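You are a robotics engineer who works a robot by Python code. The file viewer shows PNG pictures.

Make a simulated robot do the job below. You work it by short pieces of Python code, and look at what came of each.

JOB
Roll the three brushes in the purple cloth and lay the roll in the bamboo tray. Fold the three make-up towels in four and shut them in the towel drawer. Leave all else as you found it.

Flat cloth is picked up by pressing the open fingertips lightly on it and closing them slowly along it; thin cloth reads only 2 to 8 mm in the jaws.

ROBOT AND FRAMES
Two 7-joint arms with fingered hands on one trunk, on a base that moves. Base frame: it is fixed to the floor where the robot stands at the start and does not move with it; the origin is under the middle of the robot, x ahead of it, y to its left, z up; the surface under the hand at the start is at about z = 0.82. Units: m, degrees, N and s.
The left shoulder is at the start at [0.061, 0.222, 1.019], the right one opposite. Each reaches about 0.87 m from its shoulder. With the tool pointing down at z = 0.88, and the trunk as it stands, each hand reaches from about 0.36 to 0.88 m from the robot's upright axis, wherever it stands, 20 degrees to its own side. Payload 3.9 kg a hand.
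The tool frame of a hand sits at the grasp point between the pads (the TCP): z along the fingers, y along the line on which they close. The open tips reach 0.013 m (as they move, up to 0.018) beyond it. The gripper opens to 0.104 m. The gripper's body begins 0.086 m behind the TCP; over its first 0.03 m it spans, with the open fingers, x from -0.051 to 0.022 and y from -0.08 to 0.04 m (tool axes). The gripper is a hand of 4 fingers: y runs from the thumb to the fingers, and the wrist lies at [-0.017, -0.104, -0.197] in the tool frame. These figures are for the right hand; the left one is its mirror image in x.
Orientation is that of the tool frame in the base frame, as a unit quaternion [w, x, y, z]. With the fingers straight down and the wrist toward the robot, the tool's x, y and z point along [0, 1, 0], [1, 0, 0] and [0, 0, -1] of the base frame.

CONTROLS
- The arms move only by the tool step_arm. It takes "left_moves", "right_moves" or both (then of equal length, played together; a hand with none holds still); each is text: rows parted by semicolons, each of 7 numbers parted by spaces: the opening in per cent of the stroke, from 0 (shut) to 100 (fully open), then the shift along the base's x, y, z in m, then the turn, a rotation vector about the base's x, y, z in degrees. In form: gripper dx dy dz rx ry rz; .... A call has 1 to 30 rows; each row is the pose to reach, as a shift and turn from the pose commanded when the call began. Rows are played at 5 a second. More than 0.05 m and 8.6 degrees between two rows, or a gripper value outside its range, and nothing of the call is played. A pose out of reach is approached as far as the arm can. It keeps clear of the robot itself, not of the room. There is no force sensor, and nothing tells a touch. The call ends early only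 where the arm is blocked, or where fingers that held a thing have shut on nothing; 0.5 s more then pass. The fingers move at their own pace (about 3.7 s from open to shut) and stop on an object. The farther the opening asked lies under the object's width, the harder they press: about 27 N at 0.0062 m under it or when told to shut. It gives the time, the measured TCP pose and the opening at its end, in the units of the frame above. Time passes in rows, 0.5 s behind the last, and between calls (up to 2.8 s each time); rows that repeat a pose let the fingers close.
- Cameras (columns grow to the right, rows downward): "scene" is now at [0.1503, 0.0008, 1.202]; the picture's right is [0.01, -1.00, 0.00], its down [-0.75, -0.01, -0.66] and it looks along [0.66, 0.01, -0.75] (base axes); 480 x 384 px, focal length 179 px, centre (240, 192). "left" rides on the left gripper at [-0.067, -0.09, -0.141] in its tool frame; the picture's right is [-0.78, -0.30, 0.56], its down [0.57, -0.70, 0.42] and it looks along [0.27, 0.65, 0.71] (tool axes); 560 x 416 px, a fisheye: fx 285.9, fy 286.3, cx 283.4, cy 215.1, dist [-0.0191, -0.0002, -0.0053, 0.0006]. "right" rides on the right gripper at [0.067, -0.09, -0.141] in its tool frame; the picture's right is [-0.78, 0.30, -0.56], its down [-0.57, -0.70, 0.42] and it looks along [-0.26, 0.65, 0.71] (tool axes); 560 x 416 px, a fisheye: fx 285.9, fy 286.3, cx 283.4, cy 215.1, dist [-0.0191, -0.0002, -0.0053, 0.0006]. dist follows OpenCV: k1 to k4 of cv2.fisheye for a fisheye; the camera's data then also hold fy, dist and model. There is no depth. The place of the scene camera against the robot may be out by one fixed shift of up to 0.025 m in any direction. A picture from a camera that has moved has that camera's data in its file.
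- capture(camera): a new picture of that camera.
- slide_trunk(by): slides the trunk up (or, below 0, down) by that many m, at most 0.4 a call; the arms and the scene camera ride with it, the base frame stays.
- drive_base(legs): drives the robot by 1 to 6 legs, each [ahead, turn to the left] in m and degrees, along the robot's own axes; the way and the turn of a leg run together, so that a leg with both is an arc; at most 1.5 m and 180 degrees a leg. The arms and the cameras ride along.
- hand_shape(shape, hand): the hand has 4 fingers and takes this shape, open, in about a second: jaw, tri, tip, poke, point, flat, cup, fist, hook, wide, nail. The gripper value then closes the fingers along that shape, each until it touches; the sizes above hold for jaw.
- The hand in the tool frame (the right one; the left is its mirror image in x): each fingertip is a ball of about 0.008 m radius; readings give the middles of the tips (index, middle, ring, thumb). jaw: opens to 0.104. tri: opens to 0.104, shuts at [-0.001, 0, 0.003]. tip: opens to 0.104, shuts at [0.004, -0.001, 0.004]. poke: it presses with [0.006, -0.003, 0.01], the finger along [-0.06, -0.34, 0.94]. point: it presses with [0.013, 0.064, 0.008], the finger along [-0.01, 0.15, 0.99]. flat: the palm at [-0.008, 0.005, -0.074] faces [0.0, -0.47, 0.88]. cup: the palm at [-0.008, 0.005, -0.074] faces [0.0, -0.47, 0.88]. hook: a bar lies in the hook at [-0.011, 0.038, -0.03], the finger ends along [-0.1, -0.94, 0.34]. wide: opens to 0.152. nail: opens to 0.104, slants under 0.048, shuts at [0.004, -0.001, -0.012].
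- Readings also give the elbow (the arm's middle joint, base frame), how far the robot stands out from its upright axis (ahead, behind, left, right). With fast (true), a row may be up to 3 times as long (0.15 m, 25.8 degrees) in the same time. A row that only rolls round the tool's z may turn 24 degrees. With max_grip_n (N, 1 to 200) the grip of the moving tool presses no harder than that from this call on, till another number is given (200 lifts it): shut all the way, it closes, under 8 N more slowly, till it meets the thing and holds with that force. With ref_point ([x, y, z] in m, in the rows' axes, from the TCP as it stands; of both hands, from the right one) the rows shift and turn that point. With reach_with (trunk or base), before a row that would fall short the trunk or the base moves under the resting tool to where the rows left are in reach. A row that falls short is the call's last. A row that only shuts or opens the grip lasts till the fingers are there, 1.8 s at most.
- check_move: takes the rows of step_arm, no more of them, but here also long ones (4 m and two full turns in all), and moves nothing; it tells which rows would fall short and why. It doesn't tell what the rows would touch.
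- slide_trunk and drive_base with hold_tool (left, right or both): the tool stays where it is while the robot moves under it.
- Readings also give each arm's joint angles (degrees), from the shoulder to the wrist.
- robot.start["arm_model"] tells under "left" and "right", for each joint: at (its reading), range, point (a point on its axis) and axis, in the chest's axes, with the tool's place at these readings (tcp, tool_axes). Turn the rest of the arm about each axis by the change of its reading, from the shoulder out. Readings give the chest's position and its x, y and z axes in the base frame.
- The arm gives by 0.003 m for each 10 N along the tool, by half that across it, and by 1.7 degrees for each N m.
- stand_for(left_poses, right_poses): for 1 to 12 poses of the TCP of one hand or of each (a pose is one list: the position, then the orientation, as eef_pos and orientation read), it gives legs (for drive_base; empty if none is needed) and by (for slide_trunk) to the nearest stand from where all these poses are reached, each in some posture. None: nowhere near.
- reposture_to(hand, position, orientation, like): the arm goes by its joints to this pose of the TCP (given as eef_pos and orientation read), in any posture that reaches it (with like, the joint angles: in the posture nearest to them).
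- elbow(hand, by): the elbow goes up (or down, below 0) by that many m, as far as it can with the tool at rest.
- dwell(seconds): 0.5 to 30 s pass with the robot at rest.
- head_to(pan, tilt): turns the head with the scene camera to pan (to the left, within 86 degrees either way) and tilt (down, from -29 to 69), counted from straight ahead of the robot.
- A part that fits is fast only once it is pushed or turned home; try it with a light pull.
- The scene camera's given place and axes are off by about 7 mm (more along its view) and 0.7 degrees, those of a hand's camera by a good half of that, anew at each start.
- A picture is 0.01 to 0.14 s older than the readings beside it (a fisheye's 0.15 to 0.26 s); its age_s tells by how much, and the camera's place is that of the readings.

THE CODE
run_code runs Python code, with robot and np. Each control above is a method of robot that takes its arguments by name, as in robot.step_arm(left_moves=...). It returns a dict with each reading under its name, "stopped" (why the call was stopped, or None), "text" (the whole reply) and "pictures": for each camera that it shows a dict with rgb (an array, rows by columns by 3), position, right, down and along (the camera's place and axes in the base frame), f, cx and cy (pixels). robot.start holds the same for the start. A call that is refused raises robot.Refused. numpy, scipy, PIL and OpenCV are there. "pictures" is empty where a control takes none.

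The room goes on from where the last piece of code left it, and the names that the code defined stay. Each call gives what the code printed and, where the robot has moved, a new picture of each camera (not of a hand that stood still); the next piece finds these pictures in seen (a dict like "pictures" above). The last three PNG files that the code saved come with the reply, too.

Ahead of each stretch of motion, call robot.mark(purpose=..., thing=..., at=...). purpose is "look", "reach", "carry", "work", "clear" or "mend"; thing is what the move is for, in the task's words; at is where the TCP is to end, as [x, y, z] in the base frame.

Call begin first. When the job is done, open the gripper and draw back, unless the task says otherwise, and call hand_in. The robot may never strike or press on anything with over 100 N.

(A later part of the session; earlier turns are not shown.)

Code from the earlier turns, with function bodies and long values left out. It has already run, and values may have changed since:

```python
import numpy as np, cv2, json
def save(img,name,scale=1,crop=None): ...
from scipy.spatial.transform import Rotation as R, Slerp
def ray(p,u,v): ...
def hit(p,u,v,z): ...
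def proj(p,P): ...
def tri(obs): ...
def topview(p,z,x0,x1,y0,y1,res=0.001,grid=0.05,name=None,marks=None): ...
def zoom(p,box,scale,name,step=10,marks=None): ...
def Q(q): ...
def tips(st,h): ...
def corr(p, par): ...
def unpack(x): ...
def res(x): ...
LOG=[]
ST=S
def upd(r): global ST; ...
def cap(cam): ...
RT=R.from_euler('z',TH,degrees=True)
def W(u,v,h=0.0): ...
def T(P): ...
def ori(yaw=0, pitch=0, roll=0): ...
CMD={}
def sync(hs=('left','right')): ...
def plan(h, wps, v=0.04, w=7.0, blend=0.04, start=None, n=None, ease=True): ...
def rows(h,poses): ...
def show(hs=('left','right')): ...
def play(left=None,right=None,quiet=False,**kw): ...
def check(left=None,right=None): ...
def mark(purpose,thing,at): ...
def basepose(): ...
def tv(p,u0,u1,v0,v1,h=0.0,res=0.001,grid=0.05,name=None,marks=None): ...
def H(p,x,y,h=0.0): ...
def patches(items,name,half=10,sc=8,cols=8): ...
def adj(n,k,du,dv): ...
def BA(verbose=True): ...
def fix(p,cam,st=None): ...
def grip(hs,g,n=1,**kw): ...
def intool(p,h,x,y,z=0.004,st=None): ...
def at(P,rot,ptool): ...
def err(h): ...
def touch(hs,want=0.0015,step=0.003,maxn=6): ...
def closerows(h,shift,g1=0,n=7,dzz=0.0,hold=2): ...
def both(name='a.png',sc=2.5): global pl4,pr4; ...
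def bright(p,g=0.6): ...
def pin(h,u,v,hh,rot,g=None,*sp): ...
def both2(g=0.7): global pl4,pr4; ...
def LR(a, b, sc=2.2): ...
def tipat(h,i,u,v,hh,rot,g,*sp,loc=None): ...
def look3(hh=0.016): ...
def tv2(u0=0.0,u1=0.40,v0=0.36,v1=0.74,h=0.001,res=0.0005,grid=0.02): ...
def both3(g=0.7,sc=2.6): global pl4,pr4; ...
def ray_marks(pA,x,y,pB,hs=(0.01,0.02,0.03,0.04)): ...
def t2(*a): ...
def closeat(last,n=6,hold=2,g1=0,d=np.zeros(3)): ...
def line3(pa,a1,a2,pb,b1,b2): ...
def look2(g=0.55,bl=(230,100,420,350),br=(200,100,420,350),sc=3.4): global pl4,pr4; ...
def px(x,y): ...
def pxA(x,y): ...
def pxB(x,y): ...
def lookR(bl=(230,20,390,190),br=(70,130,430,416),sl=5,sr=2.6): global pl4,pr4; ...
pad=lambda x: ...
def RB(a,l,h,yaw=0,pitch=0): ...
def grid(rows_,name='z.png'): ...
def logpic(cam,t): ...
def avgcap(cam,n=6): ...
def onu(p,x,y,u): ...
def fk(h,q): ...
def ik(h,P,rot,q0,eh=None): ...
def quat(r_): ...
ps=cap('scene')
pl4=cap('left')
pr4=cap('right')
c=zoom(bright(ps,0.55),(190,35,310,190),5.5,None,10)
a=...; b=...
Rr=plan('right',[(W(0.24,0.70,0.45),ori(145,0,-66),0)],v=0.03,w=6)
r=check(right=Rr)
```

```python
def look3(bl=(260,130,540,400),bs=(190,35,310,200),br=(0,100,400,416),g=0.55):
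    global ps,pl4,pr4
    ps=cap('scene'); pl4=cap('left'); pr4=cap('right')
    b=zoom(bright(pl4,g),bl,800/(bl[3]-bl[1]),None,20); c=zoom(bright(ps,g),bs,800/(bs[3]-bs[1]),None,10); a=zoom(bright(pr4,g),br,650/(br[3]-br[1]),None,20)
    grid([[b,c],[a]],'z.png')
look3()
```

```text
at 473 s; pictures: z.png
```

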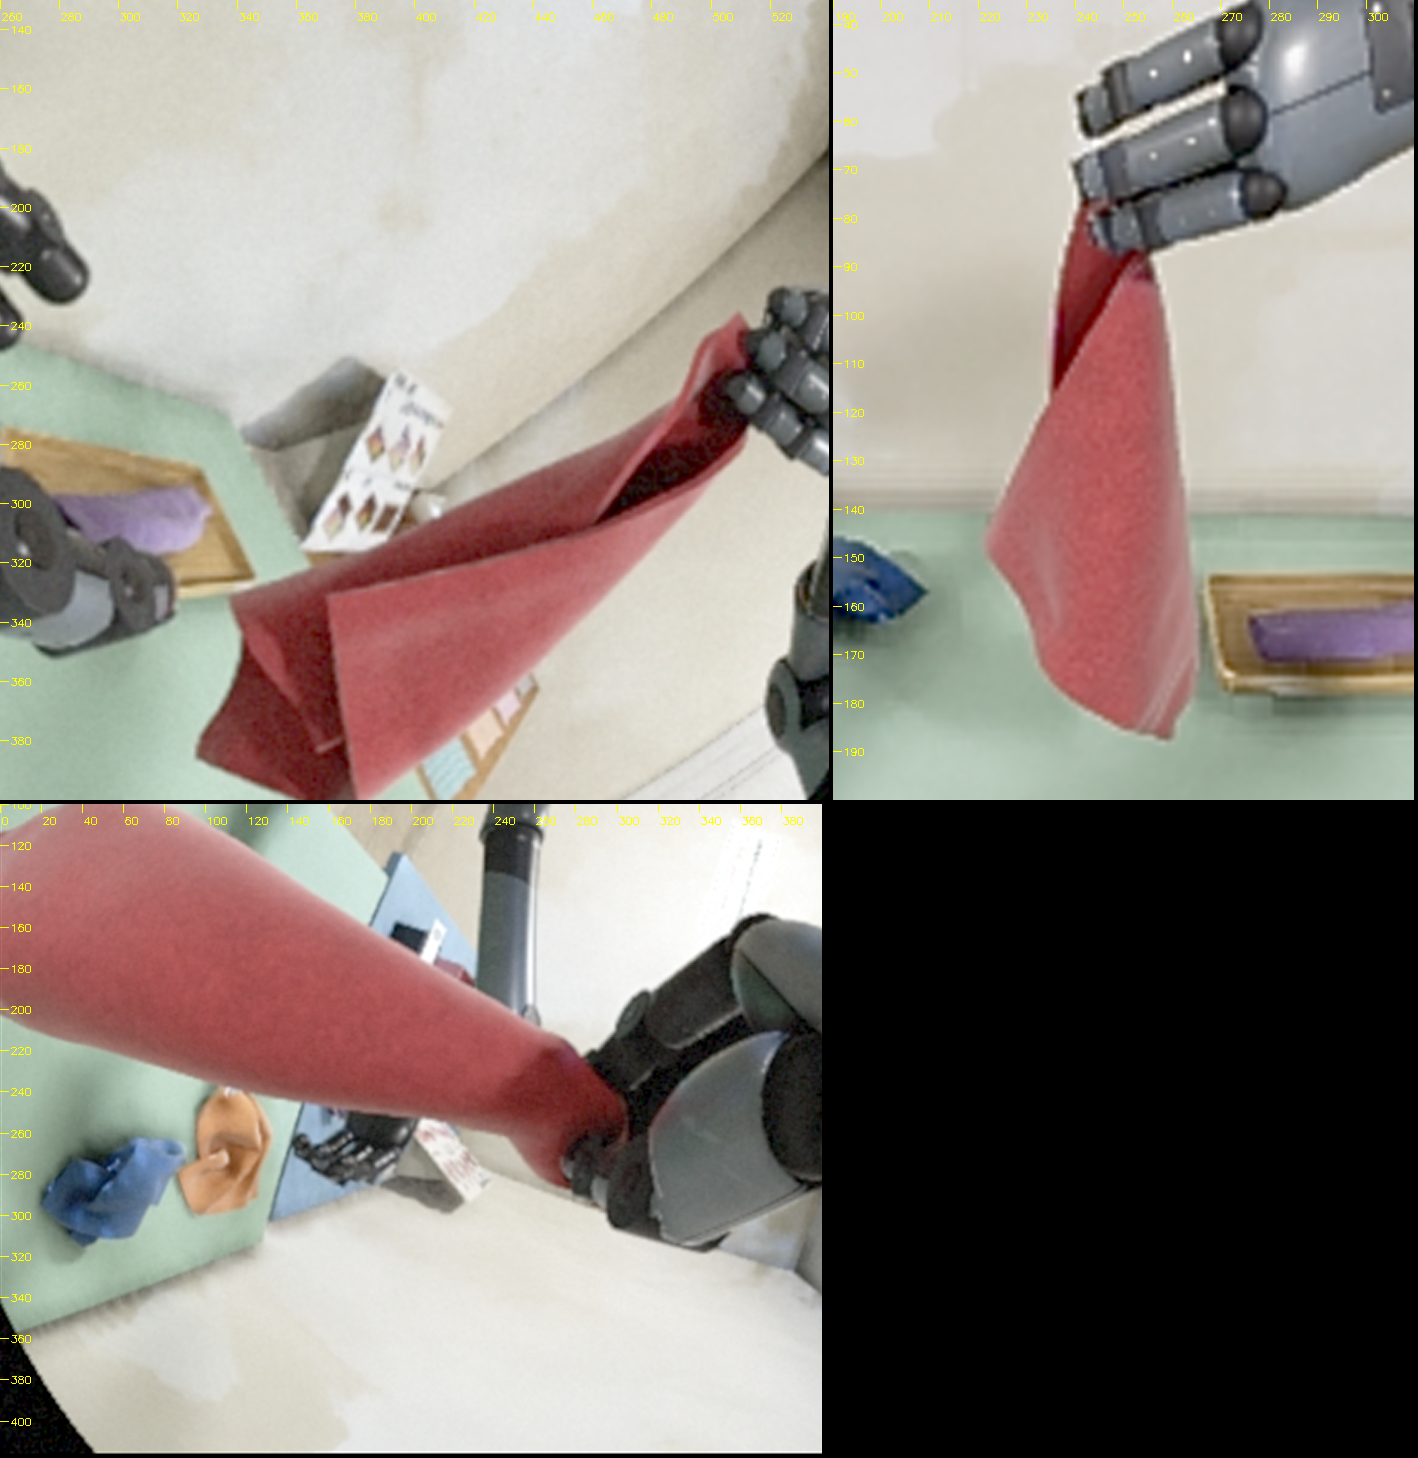

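```python
ps=cap('scene'); pl4=cap('left')
a=zoom(bright(pl4,0.5),(310,230,530,416),4.6,None,10); 
# epipolar line of the corner in the scene picture
o=np.array(pl4['position']); d=ray(pl4,371,331)
pts=[o+d*s for s in np.arange(0.2,0.42,0.02)]
b=zoom(bright(ps,0.5),(205,70,285,195),7,None,10,marks=[proj(ps,p) for p in pts])
for p in pts: print(T(p).round(3),np.round(proj(ps,p),1), round(np.linalg.norm(p-ST['right_eef_pos']),3))
grid([[a,b]],'z.png'); print(T(o))
```

```text
[0.237 0.886 0.289] [179.4 139.3] 0.246
[0.239 0.867 0.282] [186.9 140.8] 0.237
[0.242 0.848 0.276] [194.2 142.3] 0.229
[0.244 0.829 0.27 ] [201.4 143.7] 0.222
[0.246 0.81  0.263] [208.4 145.1] 0.217
[0.249 0.791 0.257] [215.2 146.5] 0.214
[0.251 0.773 0.251] [221.8 147.9] 0.212
[0.254 0.754 0.245] [228.3 149.2] 0.213
[0.256 0.735 0.238] [234.7 150.5] 0.215
[0.259 0.716 0.232] [240.9 151.7] 0.22
[0.261 0.697 0.226] [246.9 152.9] 0.225
[0.2121 1.0738 0.3515]
at 473 s; pictures: z.png
```

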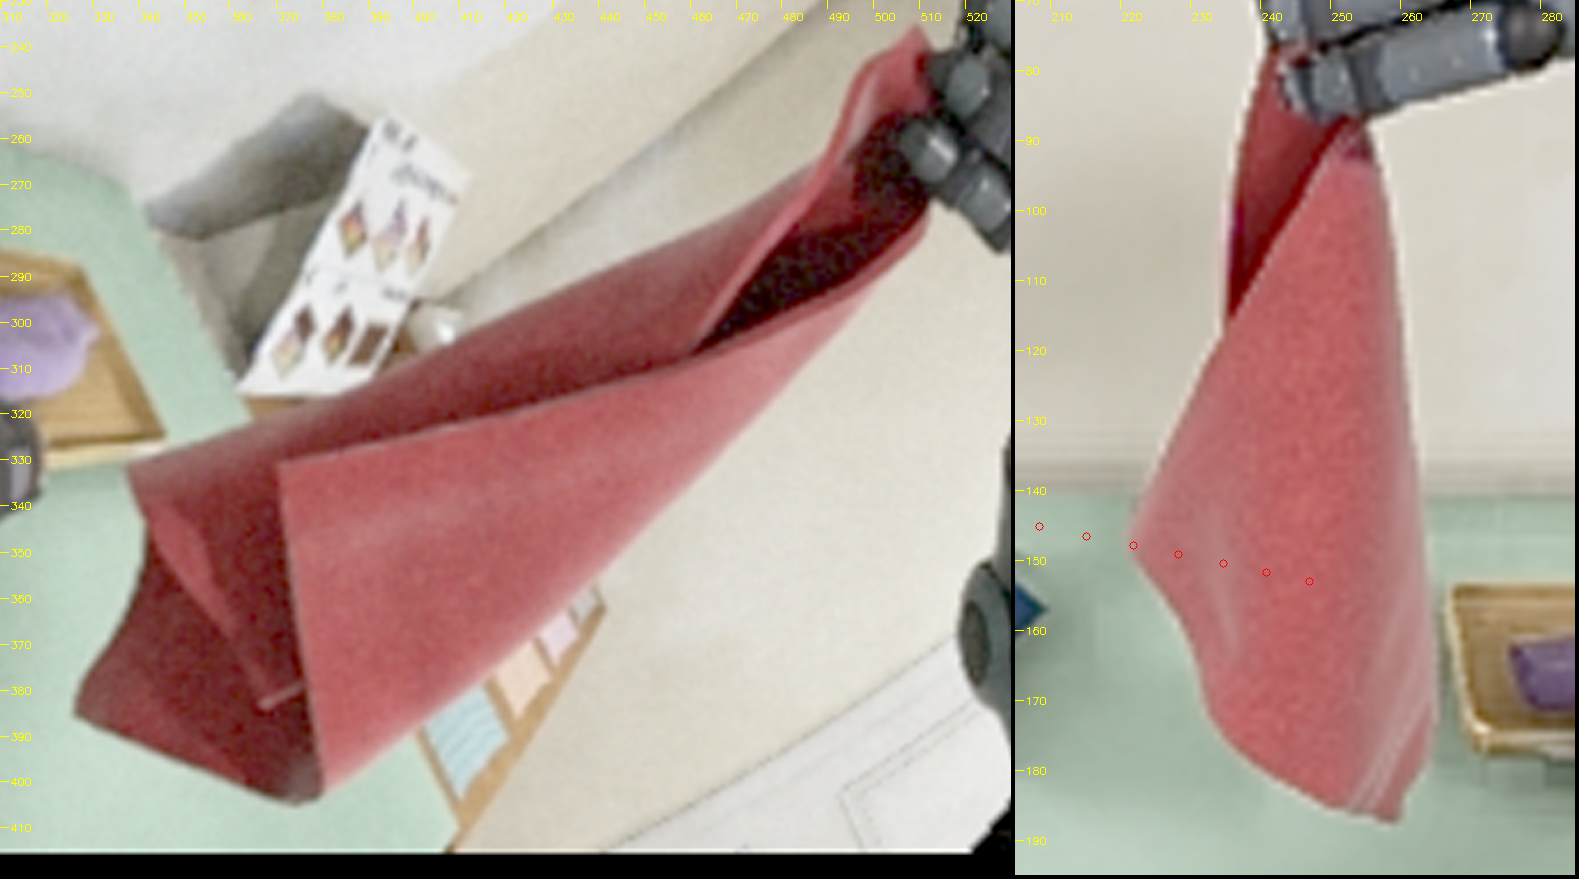

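```python
def oncurve(pa,xy,pb,curve,s0=0.1,s1=0.6):
    o=np.array(pa['position']); d=ray(pa,*xy); ss=np.arange(s0,s1,0.001); c=np.array(curve,float)
    cc=np.vstack([np.linspace(a,b,40) for a,b in zip(c[:-1],c[1:])])
    pp=np.array([proj(pb,o+d*s) for s in ss]); D=np.linalg.norm(pp[:,None]-cc[None],axis=2).min(1); i=np.nanargmin(D)
    return T(o+d*ss[i]),D[i]
low=[(221.5,148),(225.5,156),(229,162),(232,174),(238,180)]
up=[(221,146),(227,132),(234.5,117),(242,103),(249,91)]
PL=[oncurve(pl4,xy,ps,low) for xy in [(371,331),(372.5,345),(374.5,360),(376.5,378),(379,400)]]
PU=[oncurve(pl4,xy,ps,up) for xy in [(385,329),(400,325),(420,319),(445,312),(470,304)]]
for p in PL+PU: print(p[0].round(3),round(p[1],1))
A=np.array([p[0] for p in PL[:3]+PU[:3]]); n=np.linalg.svd(A-A.mean(0))[2][2]; print('n',n,np.degrees(np.arctan2(n[1],n[0])))
print('C3',t2((pl4,326,385),(ps,259,187)))
```

```text
[0.251 0.774 0.251] 0.2
[0.237 0.765 0.243] 0.0
[0.221 0.755 0.233] 0.1
[0.2   0.747 0.223] 0.1
[0.17  0.728 0.206] 0.0
[0.245 0.773 0.266] 0.2
[0.241 0.766 0.281] 0.1
[0.235 0.759 0.301] 0.1
[0.227 0.748 0.328] 0.1
[0.218 0.736 0.356] 0.1
n [-0.5862  0.8073  0.0672] 125.98508005730376
C3 (array([0.2229, 0.6527, 0.1045]), array([[ 1. , -2. ],
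       [-0.4,  1. ]]))
at 473 s; pictures: none, as the robot has not moved
```

```python
rotL=ori(-46,0,-70); PC=W(0.2335,0.760,0.259)
L=plan('left',[(PC-rotL.apply([0,0,1])*0.055,rotL,42)],v=0.035)
r=check(left=L)
if 'every row' in r['text']:
    mark('reach','second corner of the red make-up towel',PC)
    play(left=L)
    ps=cap('scene'); pl4=cap('left')
    a=zoom(bright(pl4,0.5),(220,150,480,400),3.6,None,20,marks=[proj(pl4,W(0.251,0.773,0.251)),proj(pl4,PC)]); b=zoom(bright(ps,0.5),(175,70,285,195),7,None,10,marks=[proj(ps,t) for t in tips(ST,'left')])
    grid([[a,b]],'z.png')
```

```text
check: every row is in reach
left fingertips at the last pose, as now bent (base frame): [[0.798, 0.529, 1.106], [0.803, 0.533, 1.086], [0.813, 0.54, 1.067], [0.756, 0.597, 1.097]]
left uvh [0.2699 0.7963 0.2789] err mm [-0.8  0.4  1.1] deg 0.1 gap 0.0435 q [48.3, 34.6, -15.8, 71.2, 116.1, -87.6, 10.6] elbow [-0.011  1.063  0.282]
    tips [[-0.0091, 0.0299, 0.0046], [0.0115, 0.0294, 0.0037], [0.0316, 0.0294, 0.0], [-0.0002, -0.0297, 0.003]]  tip h mm [285.9 266.8 249.2 278.1]
t 474.9 chest [-0.319  0.716  0.409] 1.2277
at 475 s; pictures: scene, left, z.png
```

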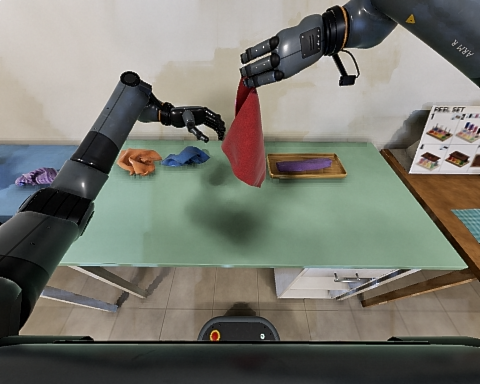

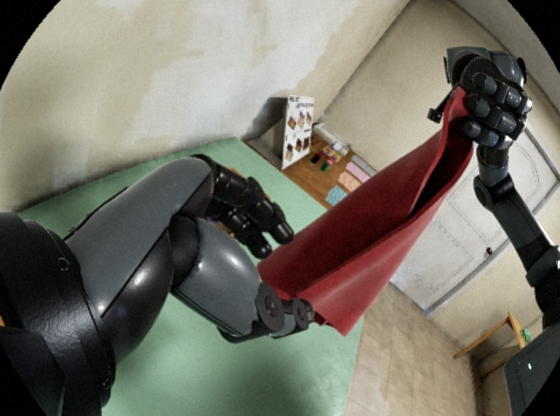

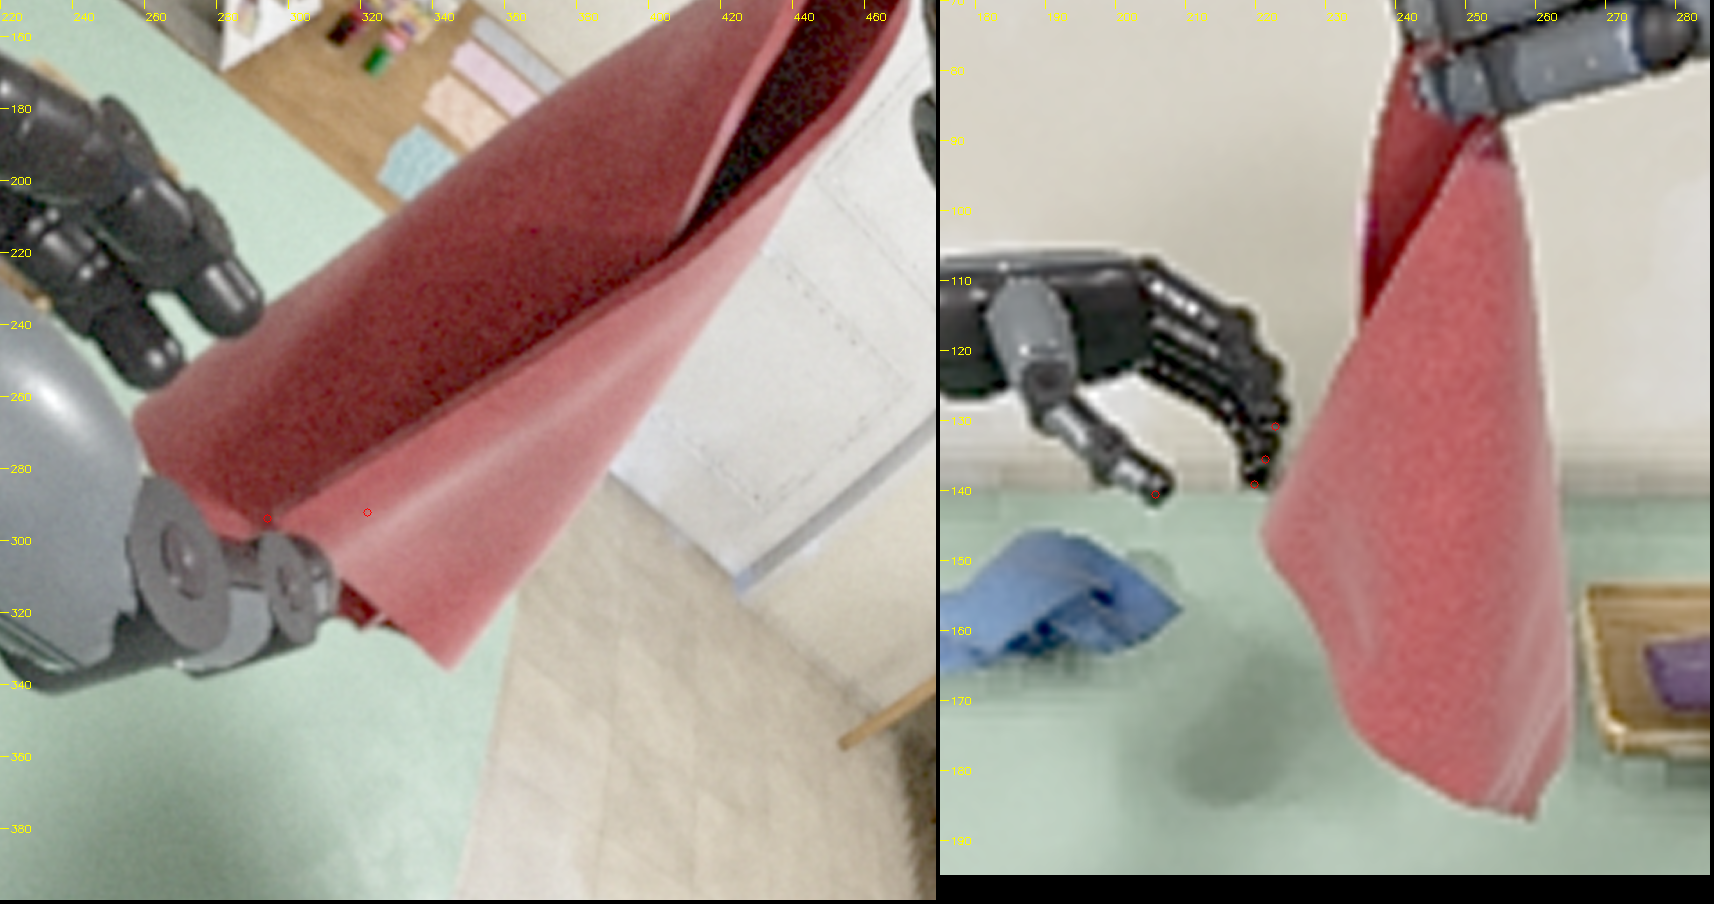

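```python
P=PC-rotL.apply([0,0.002,0.001])
L=plan('left',[(P,rotL,40)],v=0.025)
L+=closeat(L[-1],n=6,hold=2)
mark('reach','second corner of the red make-up towel',P)
play(left=L,max_grip_n=20)
ps=cap('scene'); pl4=cap('left')
a=zoom(bright(pl4,0.5),(220,150,480,400),3.6,None,20); b=zoom(bright(ps,0.5),(175,70,285,195),7,None,10)
grid([[a,b]],'z.png')
```

```text
left uvh [0.2324 0.7624 0.2599] err mm [-0.4  0.3  0.6] deg 0.3 gap 0.0 q [40.8, 35.4, -18.2, 84.4, 115.4, -80.4, 14.1] elbow [-0.036  1.074  0.255]
    tips [[-0.0075, 0.0039, 0.0045], [0.0112, 0.004, 0.0045], [0.0293, 0.0005, 0.001], [0.0009, -0.0086, 0.004]]  tip h mm [265.4 247.8 232.  257.7]
t 479.5 chest [-0.319  0.716  0.409] 1.2283
at 481 s; pictures: scene, left, z.png
```

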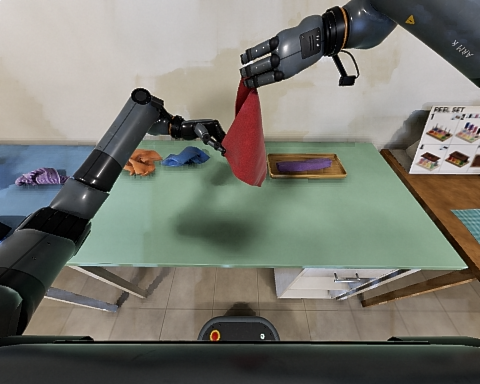

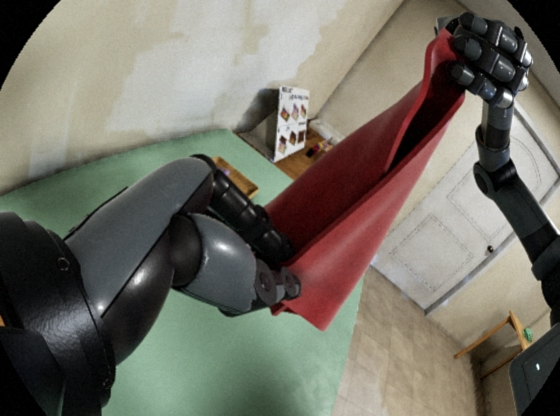

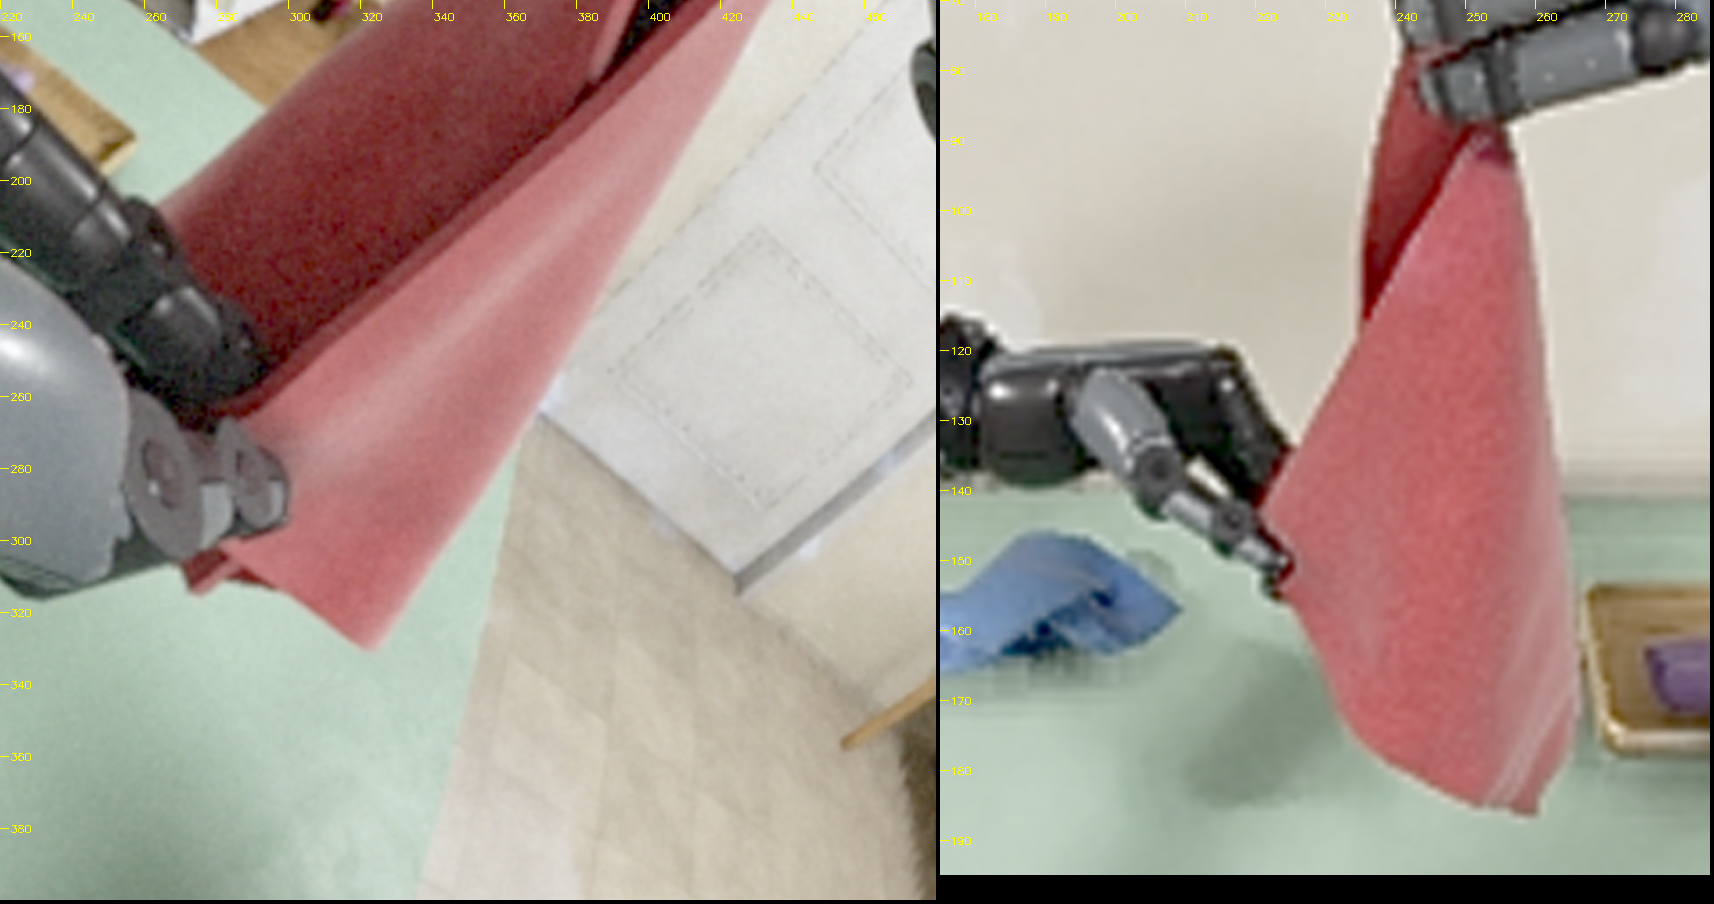

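```python
seenv=set()
for c,p,st in LOG:
    for h in ('left','right'):
        if st[h+'_finger_gap']<0.004 and st[h+'_shape']=='jaw':
            k=(h,st[h+'_finger_gap'],str(st[h+'_fingertips']))
            if k not in seenv: seenv.add(k); print(st['time_s'],k)
ps=cap('scene'); pl4=cap('left'); pr4=cap('right'); show()
a=zoom(bright(pl4,0.4),(240,220,340,330),8,None,10,marks=[proj(pl4,t) for t in tips(ST,'left')]); b=zoom(bright(ps,0.45),(200,120,245,170),16,None,5,marks=[proj(ps,t) for t in tips(ST,'left')])
grid([[a,b]],'z.png')
```

```text
54.8 ('left', 0.0, '[[-0.0066, 0.006, 0.0048], [0.0105, 0.0042, 0.0048], [0.0291, -0.0001, 0.0009], [0.0003, -0.005, 0.0043]]')
54.8 ('right', 0.0, '[[0.0067, 0.0061, 0.0051], [-0.0101, 0.002, 0.0051], [-0.0291, 0.0014, 0.0022], [-0.0004, -0.005, 0.0041]]')
65.3 ('left', 0.0017, '[[-0.0067, 0.0088, 0.0044], [0.0112, 0.0086, 0.0043], [0.0293, 0.0029, 0.0001], [0.0002, 0.0023, -0.0011]]')
65.3 ('right', 0.0017, '[[0.0068, 0.0083, 0.0024], [-0.0112, 0.0086, 0.0029], [-0.0308, 0.004, -0.0002], [-0.0001, 0.0023, -0.0012]]')
69.9 ('right', 0.0017, '[[0.0068, 0.0083, 0.0024], [-0.0102, 0.008, 0.0033], [-0.0308, 0.004, -0.0002], [-0.0001, 0.0023, -0.0012]]')
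72.9 ('right', 0.0017, '[[0.0068, 0.0083, 0.0024], [-0.0112, 0.0083, 0.003], [-0.0308, 0.004, -0.0002], [-0.0001, 0.0023, -0.0012]]')
87.4 ('right', 0.0017, '[[0.0068, 0.0083, 0.0024], [-0.0106, 0.0078, 0.0037], [-0.0308, 0.004, -0.0002], [-0.0017, 0.0023, -0.0011]]')
102.3 ('left', 0.0, '[[-0.007, 0.0041, 0.0043], [0.0117, 0.0015, 0.0055], [0.0287, 0.0004, 0.0009], [0.0011, -0.005, 0.0037]]')
159.1 ('left', 0.0036, '[[-0.0068, 0.0072, 0.0027], [0.0103, 0.0067, 0.0021], [0.0305, 0.0038, 0.0004], [0.001, -0.0046, 0.0008]]')
164.6 ('left', 0.0015, '[[-0.0068, 0.0072, 0.0027], [0.0113, 0.0077, 0.0032], [0.0307, 0.0019, -0.0003], [0.0009, -0.0038, 0.0016]]')
226.5 ('left', 0.0, '[[-0.0066, 0.0029, 0.0037], [0.011, 0.0046, 0.004], [0.0294, 0.0003, 0.0001], [0.0024, -0.0031, 0.0035]]')
226.5 ('right', 0.0036, '[[0.0073, 0.0099, 0.0038], [-0.0108, 0.0087, 0.003], [-0.0296, 0.0041, -0.0001], [-0.0001, -0.0008, -0.0002]]')
236.3 ('right', 0.0029, '[[0.0073, 0.0099, 0.0038], [-0.0106, 0.0113, 0.0051], [-0.0296, 0.0041, -0.0001], [-0.0003, 0.0004, -0.0012]]')
250.6 ('right', 0.0, '[[0.0065, 0.0019, 0.004], [-0.0114, 0.0035, 0.0043], [-0.0287, 0.0004, -0.0004], [-0.0018, -0.0049, 0.0037]]')
276.5 ('left', 0.0023, '[[-0.0069, 0.0085, 0.0033], [0.0104, 0.0068, 0.0019], [0.0298, 0.0036, 0.0013], [-0.0004, -0.0052, 0.0016]]')
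280.4 ('left', 0.0, '[[-0.0066, 0.0071, 0.0035], [0.0109, 0.0061, 0.0033], [0.0296, 0.0012, 0.0009], [-0.0004, -0.0052, 0.0016]]')
366.0 ('right', 0.0, '[[0.007, 0.0057, 0.0059], [-0.0112, 0.0044, 0.0046], [-0.0298, 0.0046, -0.0001], [0.0004, -0.0062, 0.0024]]')
479.5 ('left', 0.0, '[[-0.0075, 0.0039, 0.0045], [0.0112, 0.004, 0.0045], [0.0293, 0.0005, 0.001], [0.0009, -0.0086, 0.004]]')
left uvh [0.2324 0.7624 0.2599] err mm [-0.4  0.3  0.6] deg 0.3 gap 0.0 q [40.8, 35.4, -18.2, 84.4, 115.4, -80.4, 14.1] elbow [-0.036  1.074  0.255]
    tips [[-0.0075, 0.0039, 0.0045], [0.0112, 0.004, 0.0045], [0.0293, 0.0005, 0.001], [0.0009, -0.0086, 0.004]]  tip h mm [265.4 247.8 232.  257.7]
right uvh [0.2403 0.6999 0.4499] err mm [ 0.3 -0.1 -0.1] deg 0.6 gap 0.0057 q [72.4, 68.9, -41.7, 102.3, 147.9, -59.0, -122.0] elbow [-0.034  0.283  0.451]
    tips [[0.0078, 0.0144, 0.0048], [-0.0109, 0.0116, 0.0033], [-0.0302, 0.0061, -0.0001], [0.0, 0.0003, -0.0011]]  tip h mm [441.  458.7 477.6 450.3]
t 479.5 chest [-0.319  0.716  0.409] 1.2283
at 481 s; pictures: z.png
```

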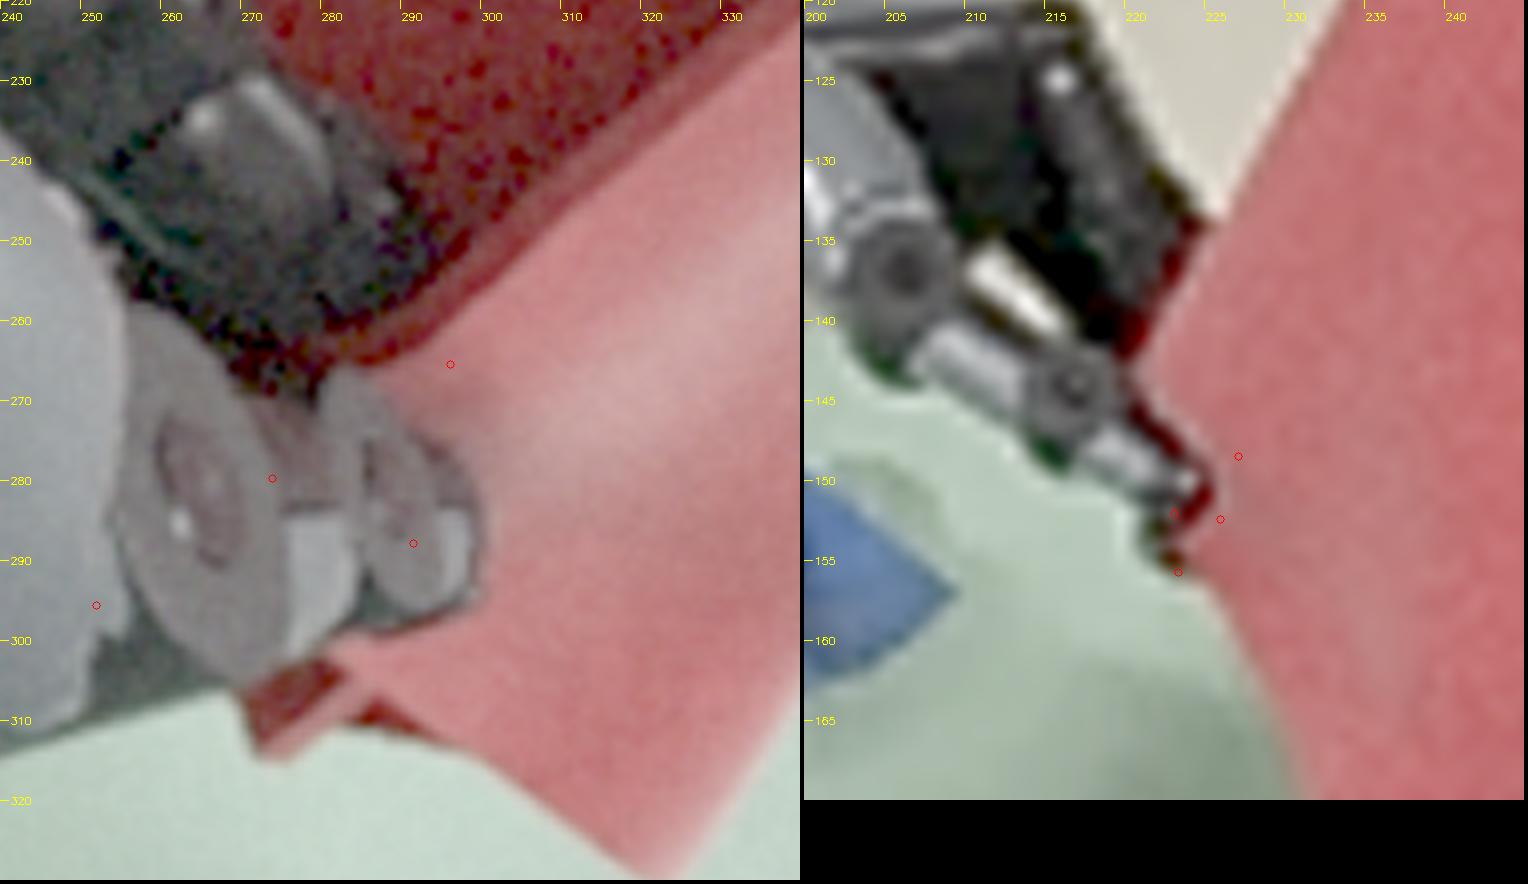

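```python
r=upd(robot.dwell(seconds=0.5)); show()
```

```text
left uvh [0.2324 0.7624 0.2599] err mm [-0.4  0.3  0.6] deg 0.3 gap 0.0 q [40.8, 35.4, -18.2, 84.4, 115.4, -80.4, 14.1] elbow [-0.036  1.074  0.255]
    tips [[-0.0075, 0.0039, 0.0045], [0.0112, 0.004, 0.0045], [0.0293, 0.0005, 0.001], [0.0009, -0.0086, 0.004]]  tip h mm [265.4 247.8 232.  257.7]
right uvh [0.2403 0.6999 0.45  ] err mm [ 0.3 -0.1  0. ] deg 0.6 gap 0.0057 q [72.4, 68.9, -41.7, 102.3, 147.9, -59.0, -122.0] elbow [-0.034  0.283  0.451]
    tips [[0.0078, 0.0144, 0.0048], [-0.0109, 0.0116, 0.0033], [-0.0302, 0.0061, -0.0001], [0.0, 0.0003, -0.0011]]  tip h mm [441.1 458.8 477.7 450.4]
t 481.1 chest [-0.319  0.716  0.409] 1.2283
at 481 s; pictures: scene
```

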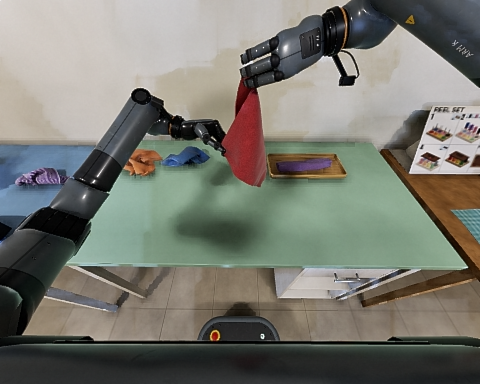

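```python
def sm(s): return s*s*(3-2*s)
def lerp(a,b,s): return np.array(a,float)+(np.array(b,float)-np.array(a,float))*s
pL0=T(CMD['left'][0]); pR0=T(CMD['right'][0]); m0=(pL0+pR0)/2; d0=pL0-pR0; l0=np.linalg.norm(d0); print(l0)
el0=np.arcsin(d0[2]/l0); az0=np.arctan2(d0[0],d0[1])
L=[];Rr=[];N=26
for i in range(1,N+1):
    s=0.5*sm(i/N)+0.5*i/N
    m=lerp(m0,(0.27,0.735,0.315),s); el=el0*(1-s); az=az0*(1-s); ln=l0+(0.195-l0)*min(1,2*s)
    d=np.array([np.sin(az)*np.cos(el),np.cos(az)*np.cos(el),np.sin(el)])*ln
    L.append((W(*(m+d/2)),ori(*lerp((-46,0,-70),(-20,0,-12),s)),0)); Rr.append((W(*(m-d/2)),ori(*lerp((145,0,-66),(22,0,-8),s)),0))
r=check(left=L,right=Rr)
if 'every row' in r['text']:
    mark('work','red make-up towel',L[-1][0])
    play(left=L,right=Rr,max_grip_n=25)
```

```text
0.20064357791466064
check: every row is in reach
left fingertips at the last pose, as now bent (base frame): [[0.786, 0.593, 1.132], [0.795, 0.608, 1.128], [0.802, 0.625, 1.128], [0.779, 0.606, 1.131]]
right fingertips at the last pose, as now bent (base frame): [[0.767, 0.419, 1.129], [0.768, 0.4, 1.133], [0.767, 0.381, 1.138], [0.755, 0.409, 1.135]]
left uvh [0.2699 0.8335 0.3159] err mm [-0.1  1.   0.9] deg 0.4 gap 0.0 q [52.2, 57.2, -30.9, 115.4, 69.5, -79.1, 41.7] elbow [-0.038  1.142  0.352]
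    tips [[-0.0069, 0.0037, 0.0034], [0.0112, 0.004, 0.0045], [0.0293, 0.0005, 0.001], [0.0021, -0.008, 0.003]]  tip h mm [314.  309.1 308.8 312.6]
right uvh [0.2698 0.6377 0.3152] err mm [-0.2  0.2  0.2] deg 0.5 gap 0.0042 q [90.6, 67.2, -76.8, 119.7, 67.9, -68.6, 55.2] elbow [-0.018  0.31   0.497]
    tips [[0.0087, 0.0114, 0.0038], [-0.0109, 0.0116, 0.0033], [-0.0298, 0.0054, 0.0004], [-0.002, -0.0013, -0.0014]]  tip h mm [310.2 313.5 319.  316.9]
t 486.8 chest [-0.319  0.716  0.409] 1.2279
at 487 s; pictures: scene, right, left
```

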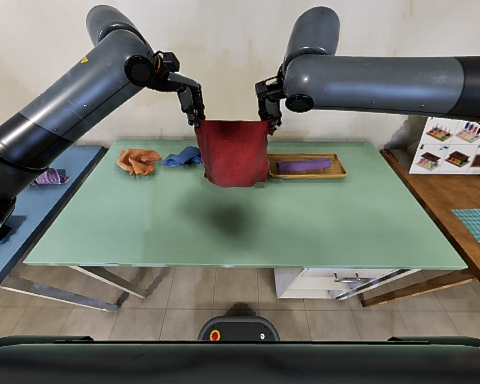

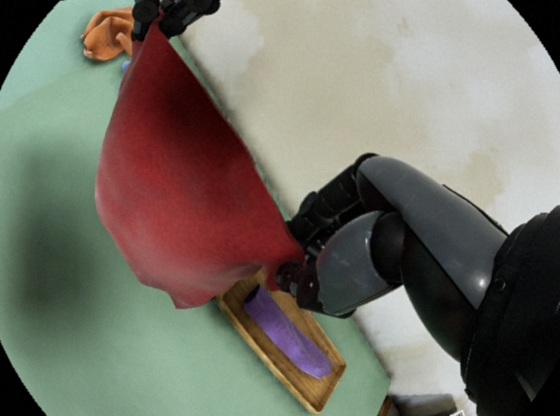

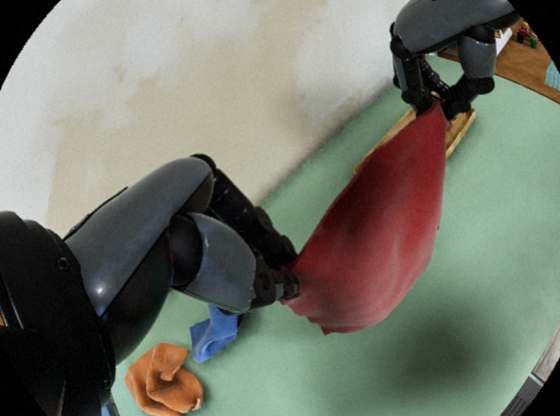

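```python
look3(bl=(200,130,540,416),bs=(170,60,320,220),br=(60,130,400,416))
```

```text
at 487 s; pictures: z.png
```

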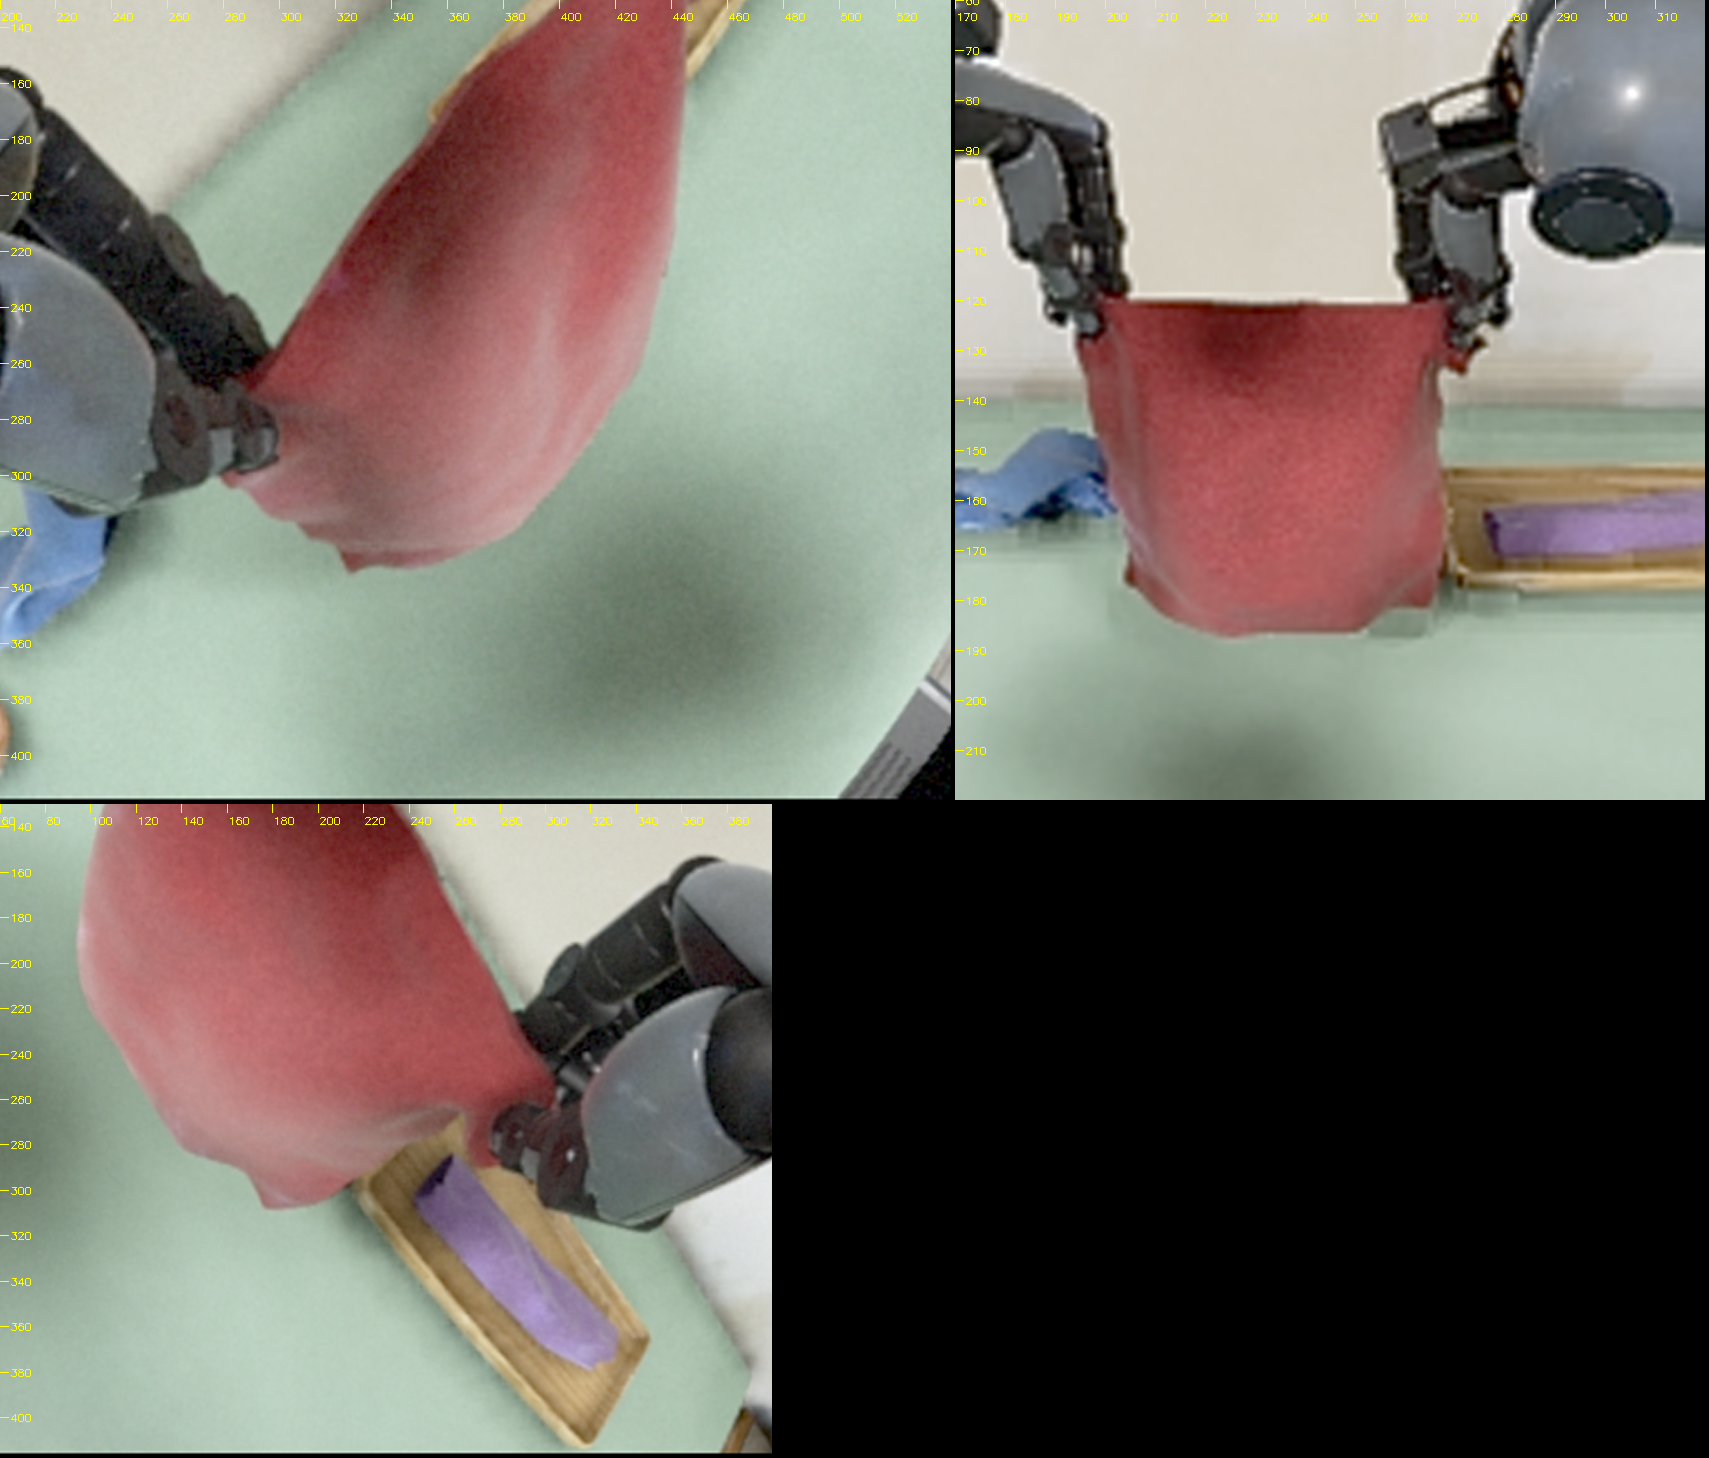

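```python
print('BL',t2((ps,204,177),(pl4,326,334)))
print('BR',t2((ps,264.5,181),(pr4,177,308)))
bot=[(205,177),(210,183),(217,186),(226,187),(250,186),(257,182),(264,181)]
for xy in [(345,332),(365,330),(385,319),(405,296),(428,263)]: print(xy,*[np.round(x,3) for x in oncurve(pl4,xy,ps,bot)])
for xy in [(165,290),(140,281),(120,252),(96,205)]: print(xy,*[np.round(x,3) for x in oncurve(pr4,xy,ps,bot)])
top=[(200,119.5),(230,120.5),(265,120.5)]
for xy in [(310,240),(335,200),(360,165)]: print('top',xy,*[np.round(x,3) for x in oncurve(pl4,xy,ps,top)])
```

```text
BL (array([0.2933, 0.8563, 0.0829]), array([[ 0.1, -0. ],
       [-0.1,  0.1]]))
BR (array([0.2842, 0.6234, 0.0752]), array([[ 0.2, -0. ],
       [-0.4, -0.5]]))
(345, 332) [0.28  0.836 0.067] 0.024
(365, 330) [0.259 0.815 0.078] 0.053
(385, 319) [0.248 0.786 0.081] 0.042
(405, 296) [0.249 0.744 0.08 ] 0.225
(428, 263) [0.254 0.685 0.079] 0.122
(165, 290) [0.289 0.651 0.064] 0.045
(140, 281) [0.264 0.68  0.068] 0.066
(120, 252) [0.262 0.727 0.066] 0.051
(96, 205) [0.265 0.8   0.063] 0.114
top (310, 240) [0.264 0.807 0.331] 0.144
top (335, 200) [0.276 0.776 0.324] 0.184
top (360, 165) [0.287 0.74  0.317] 0.099
at 487 s; pictures: none, as the robot has not moved
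```

```python
VC=0.745; HW=0.0975
def two(wps,v=0.022,n=None,w=5):
    # wps: (u,h,pitch,rollL,rollR[,vc,hw,grip])
    def mk(h):
        o=[]
        for q in wps:
            u,hh,pt,rl,rr=q[:5]; vc=q[5] if len(q)>5 else VC; hw=q[6] if len(q)>6 else HW; g=q[7] if len(q)>7 else 0
            rot=RT*R.from_euler('y',-pt,degrees=True)*RT.inv()*(ori(-20,0,rl) if h=='left' else ori(22,0,rr))
            o.append((W(u,vc+(hw if h=='left' else -hw),hh),rot,g))
        return o
    a=plan('left',mk('left'),v=v,w=w,n=n); b=plan('right',mk('right'),v=v,w=w,n=n or len(a))
    return a,b
L,Rr=two([(0.232,0.258,0,-12,-8),(0.272,0.222,0,-10,-6),(0.375,0.122,4,-8,-2)],v=0.018)
r=check(left=L,right=Rr)
if 'every row' in r['text']:
    mark('work','red make-up towel',L[-1][0])
    play(left=L,right=Rr)
    ps=cap('scene'); pl4=cap('left'); pr4=cap('right')
    tv2(0.12,0.50,0.56,0.93,h=0.002,res=0.0005,grid=0.02)
```

```text
check: every row is in reach
left fingertips at the last pose, as now bent (base frame): [[0.892, 0.585, 0.939], [0.901, 0.601, 0.936], [0.907, 0.618, 0.938], [0.886, 0.599, 0.938]]
right fingertips at the last pose, as now bent (base frame): [[0.87, 0.411, 0.938], [0.873, 0.393, 0.94], [0.871, 0.373, 0.943], [0.859, 0.399, 0.942]]
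left uvh [0.3745 0.8435 0.1227] err mm [-0.5  1.   0.7] deg 0.3 gap 0.0 q [46.6, 43.3, -46.3, 89.1, 50.0, -54.5, 29.5] elbow [-0.028  1.093  0.285]
    tips [[-0.007, 0.0037, 0.0057], [0.0112, 0.004, 0.0045], [0.0293, 0.0005, 0.001], [0.0021, -0.008, 0.003]]  tip h mm [118.1 117.2 118.3 119. ]
right uvh [0.3745 0.6478 0.1224] err mm [-0.5  0.3  0.4] deg 0.4 gap 0.0042 q [74.2, 49.1, -87.1, 91.3, 47.3, -43.5, 57.4] elbow [0.025 0.357 0.394]
    tips [[0.0087, 0.0114, 0.0038], [-0.0109, 0.0116, 0.0033], [-0.0298, 0.0054, 0.0004], [-0.002, -0.0013, -0.0014]]  tip h mm [118.9 120.6 124.2 123.8]
t 491.1 chest [-0.319  0.716  0.409] 1.228
at 491 s; pictures: scene, right, left, t0.png
```

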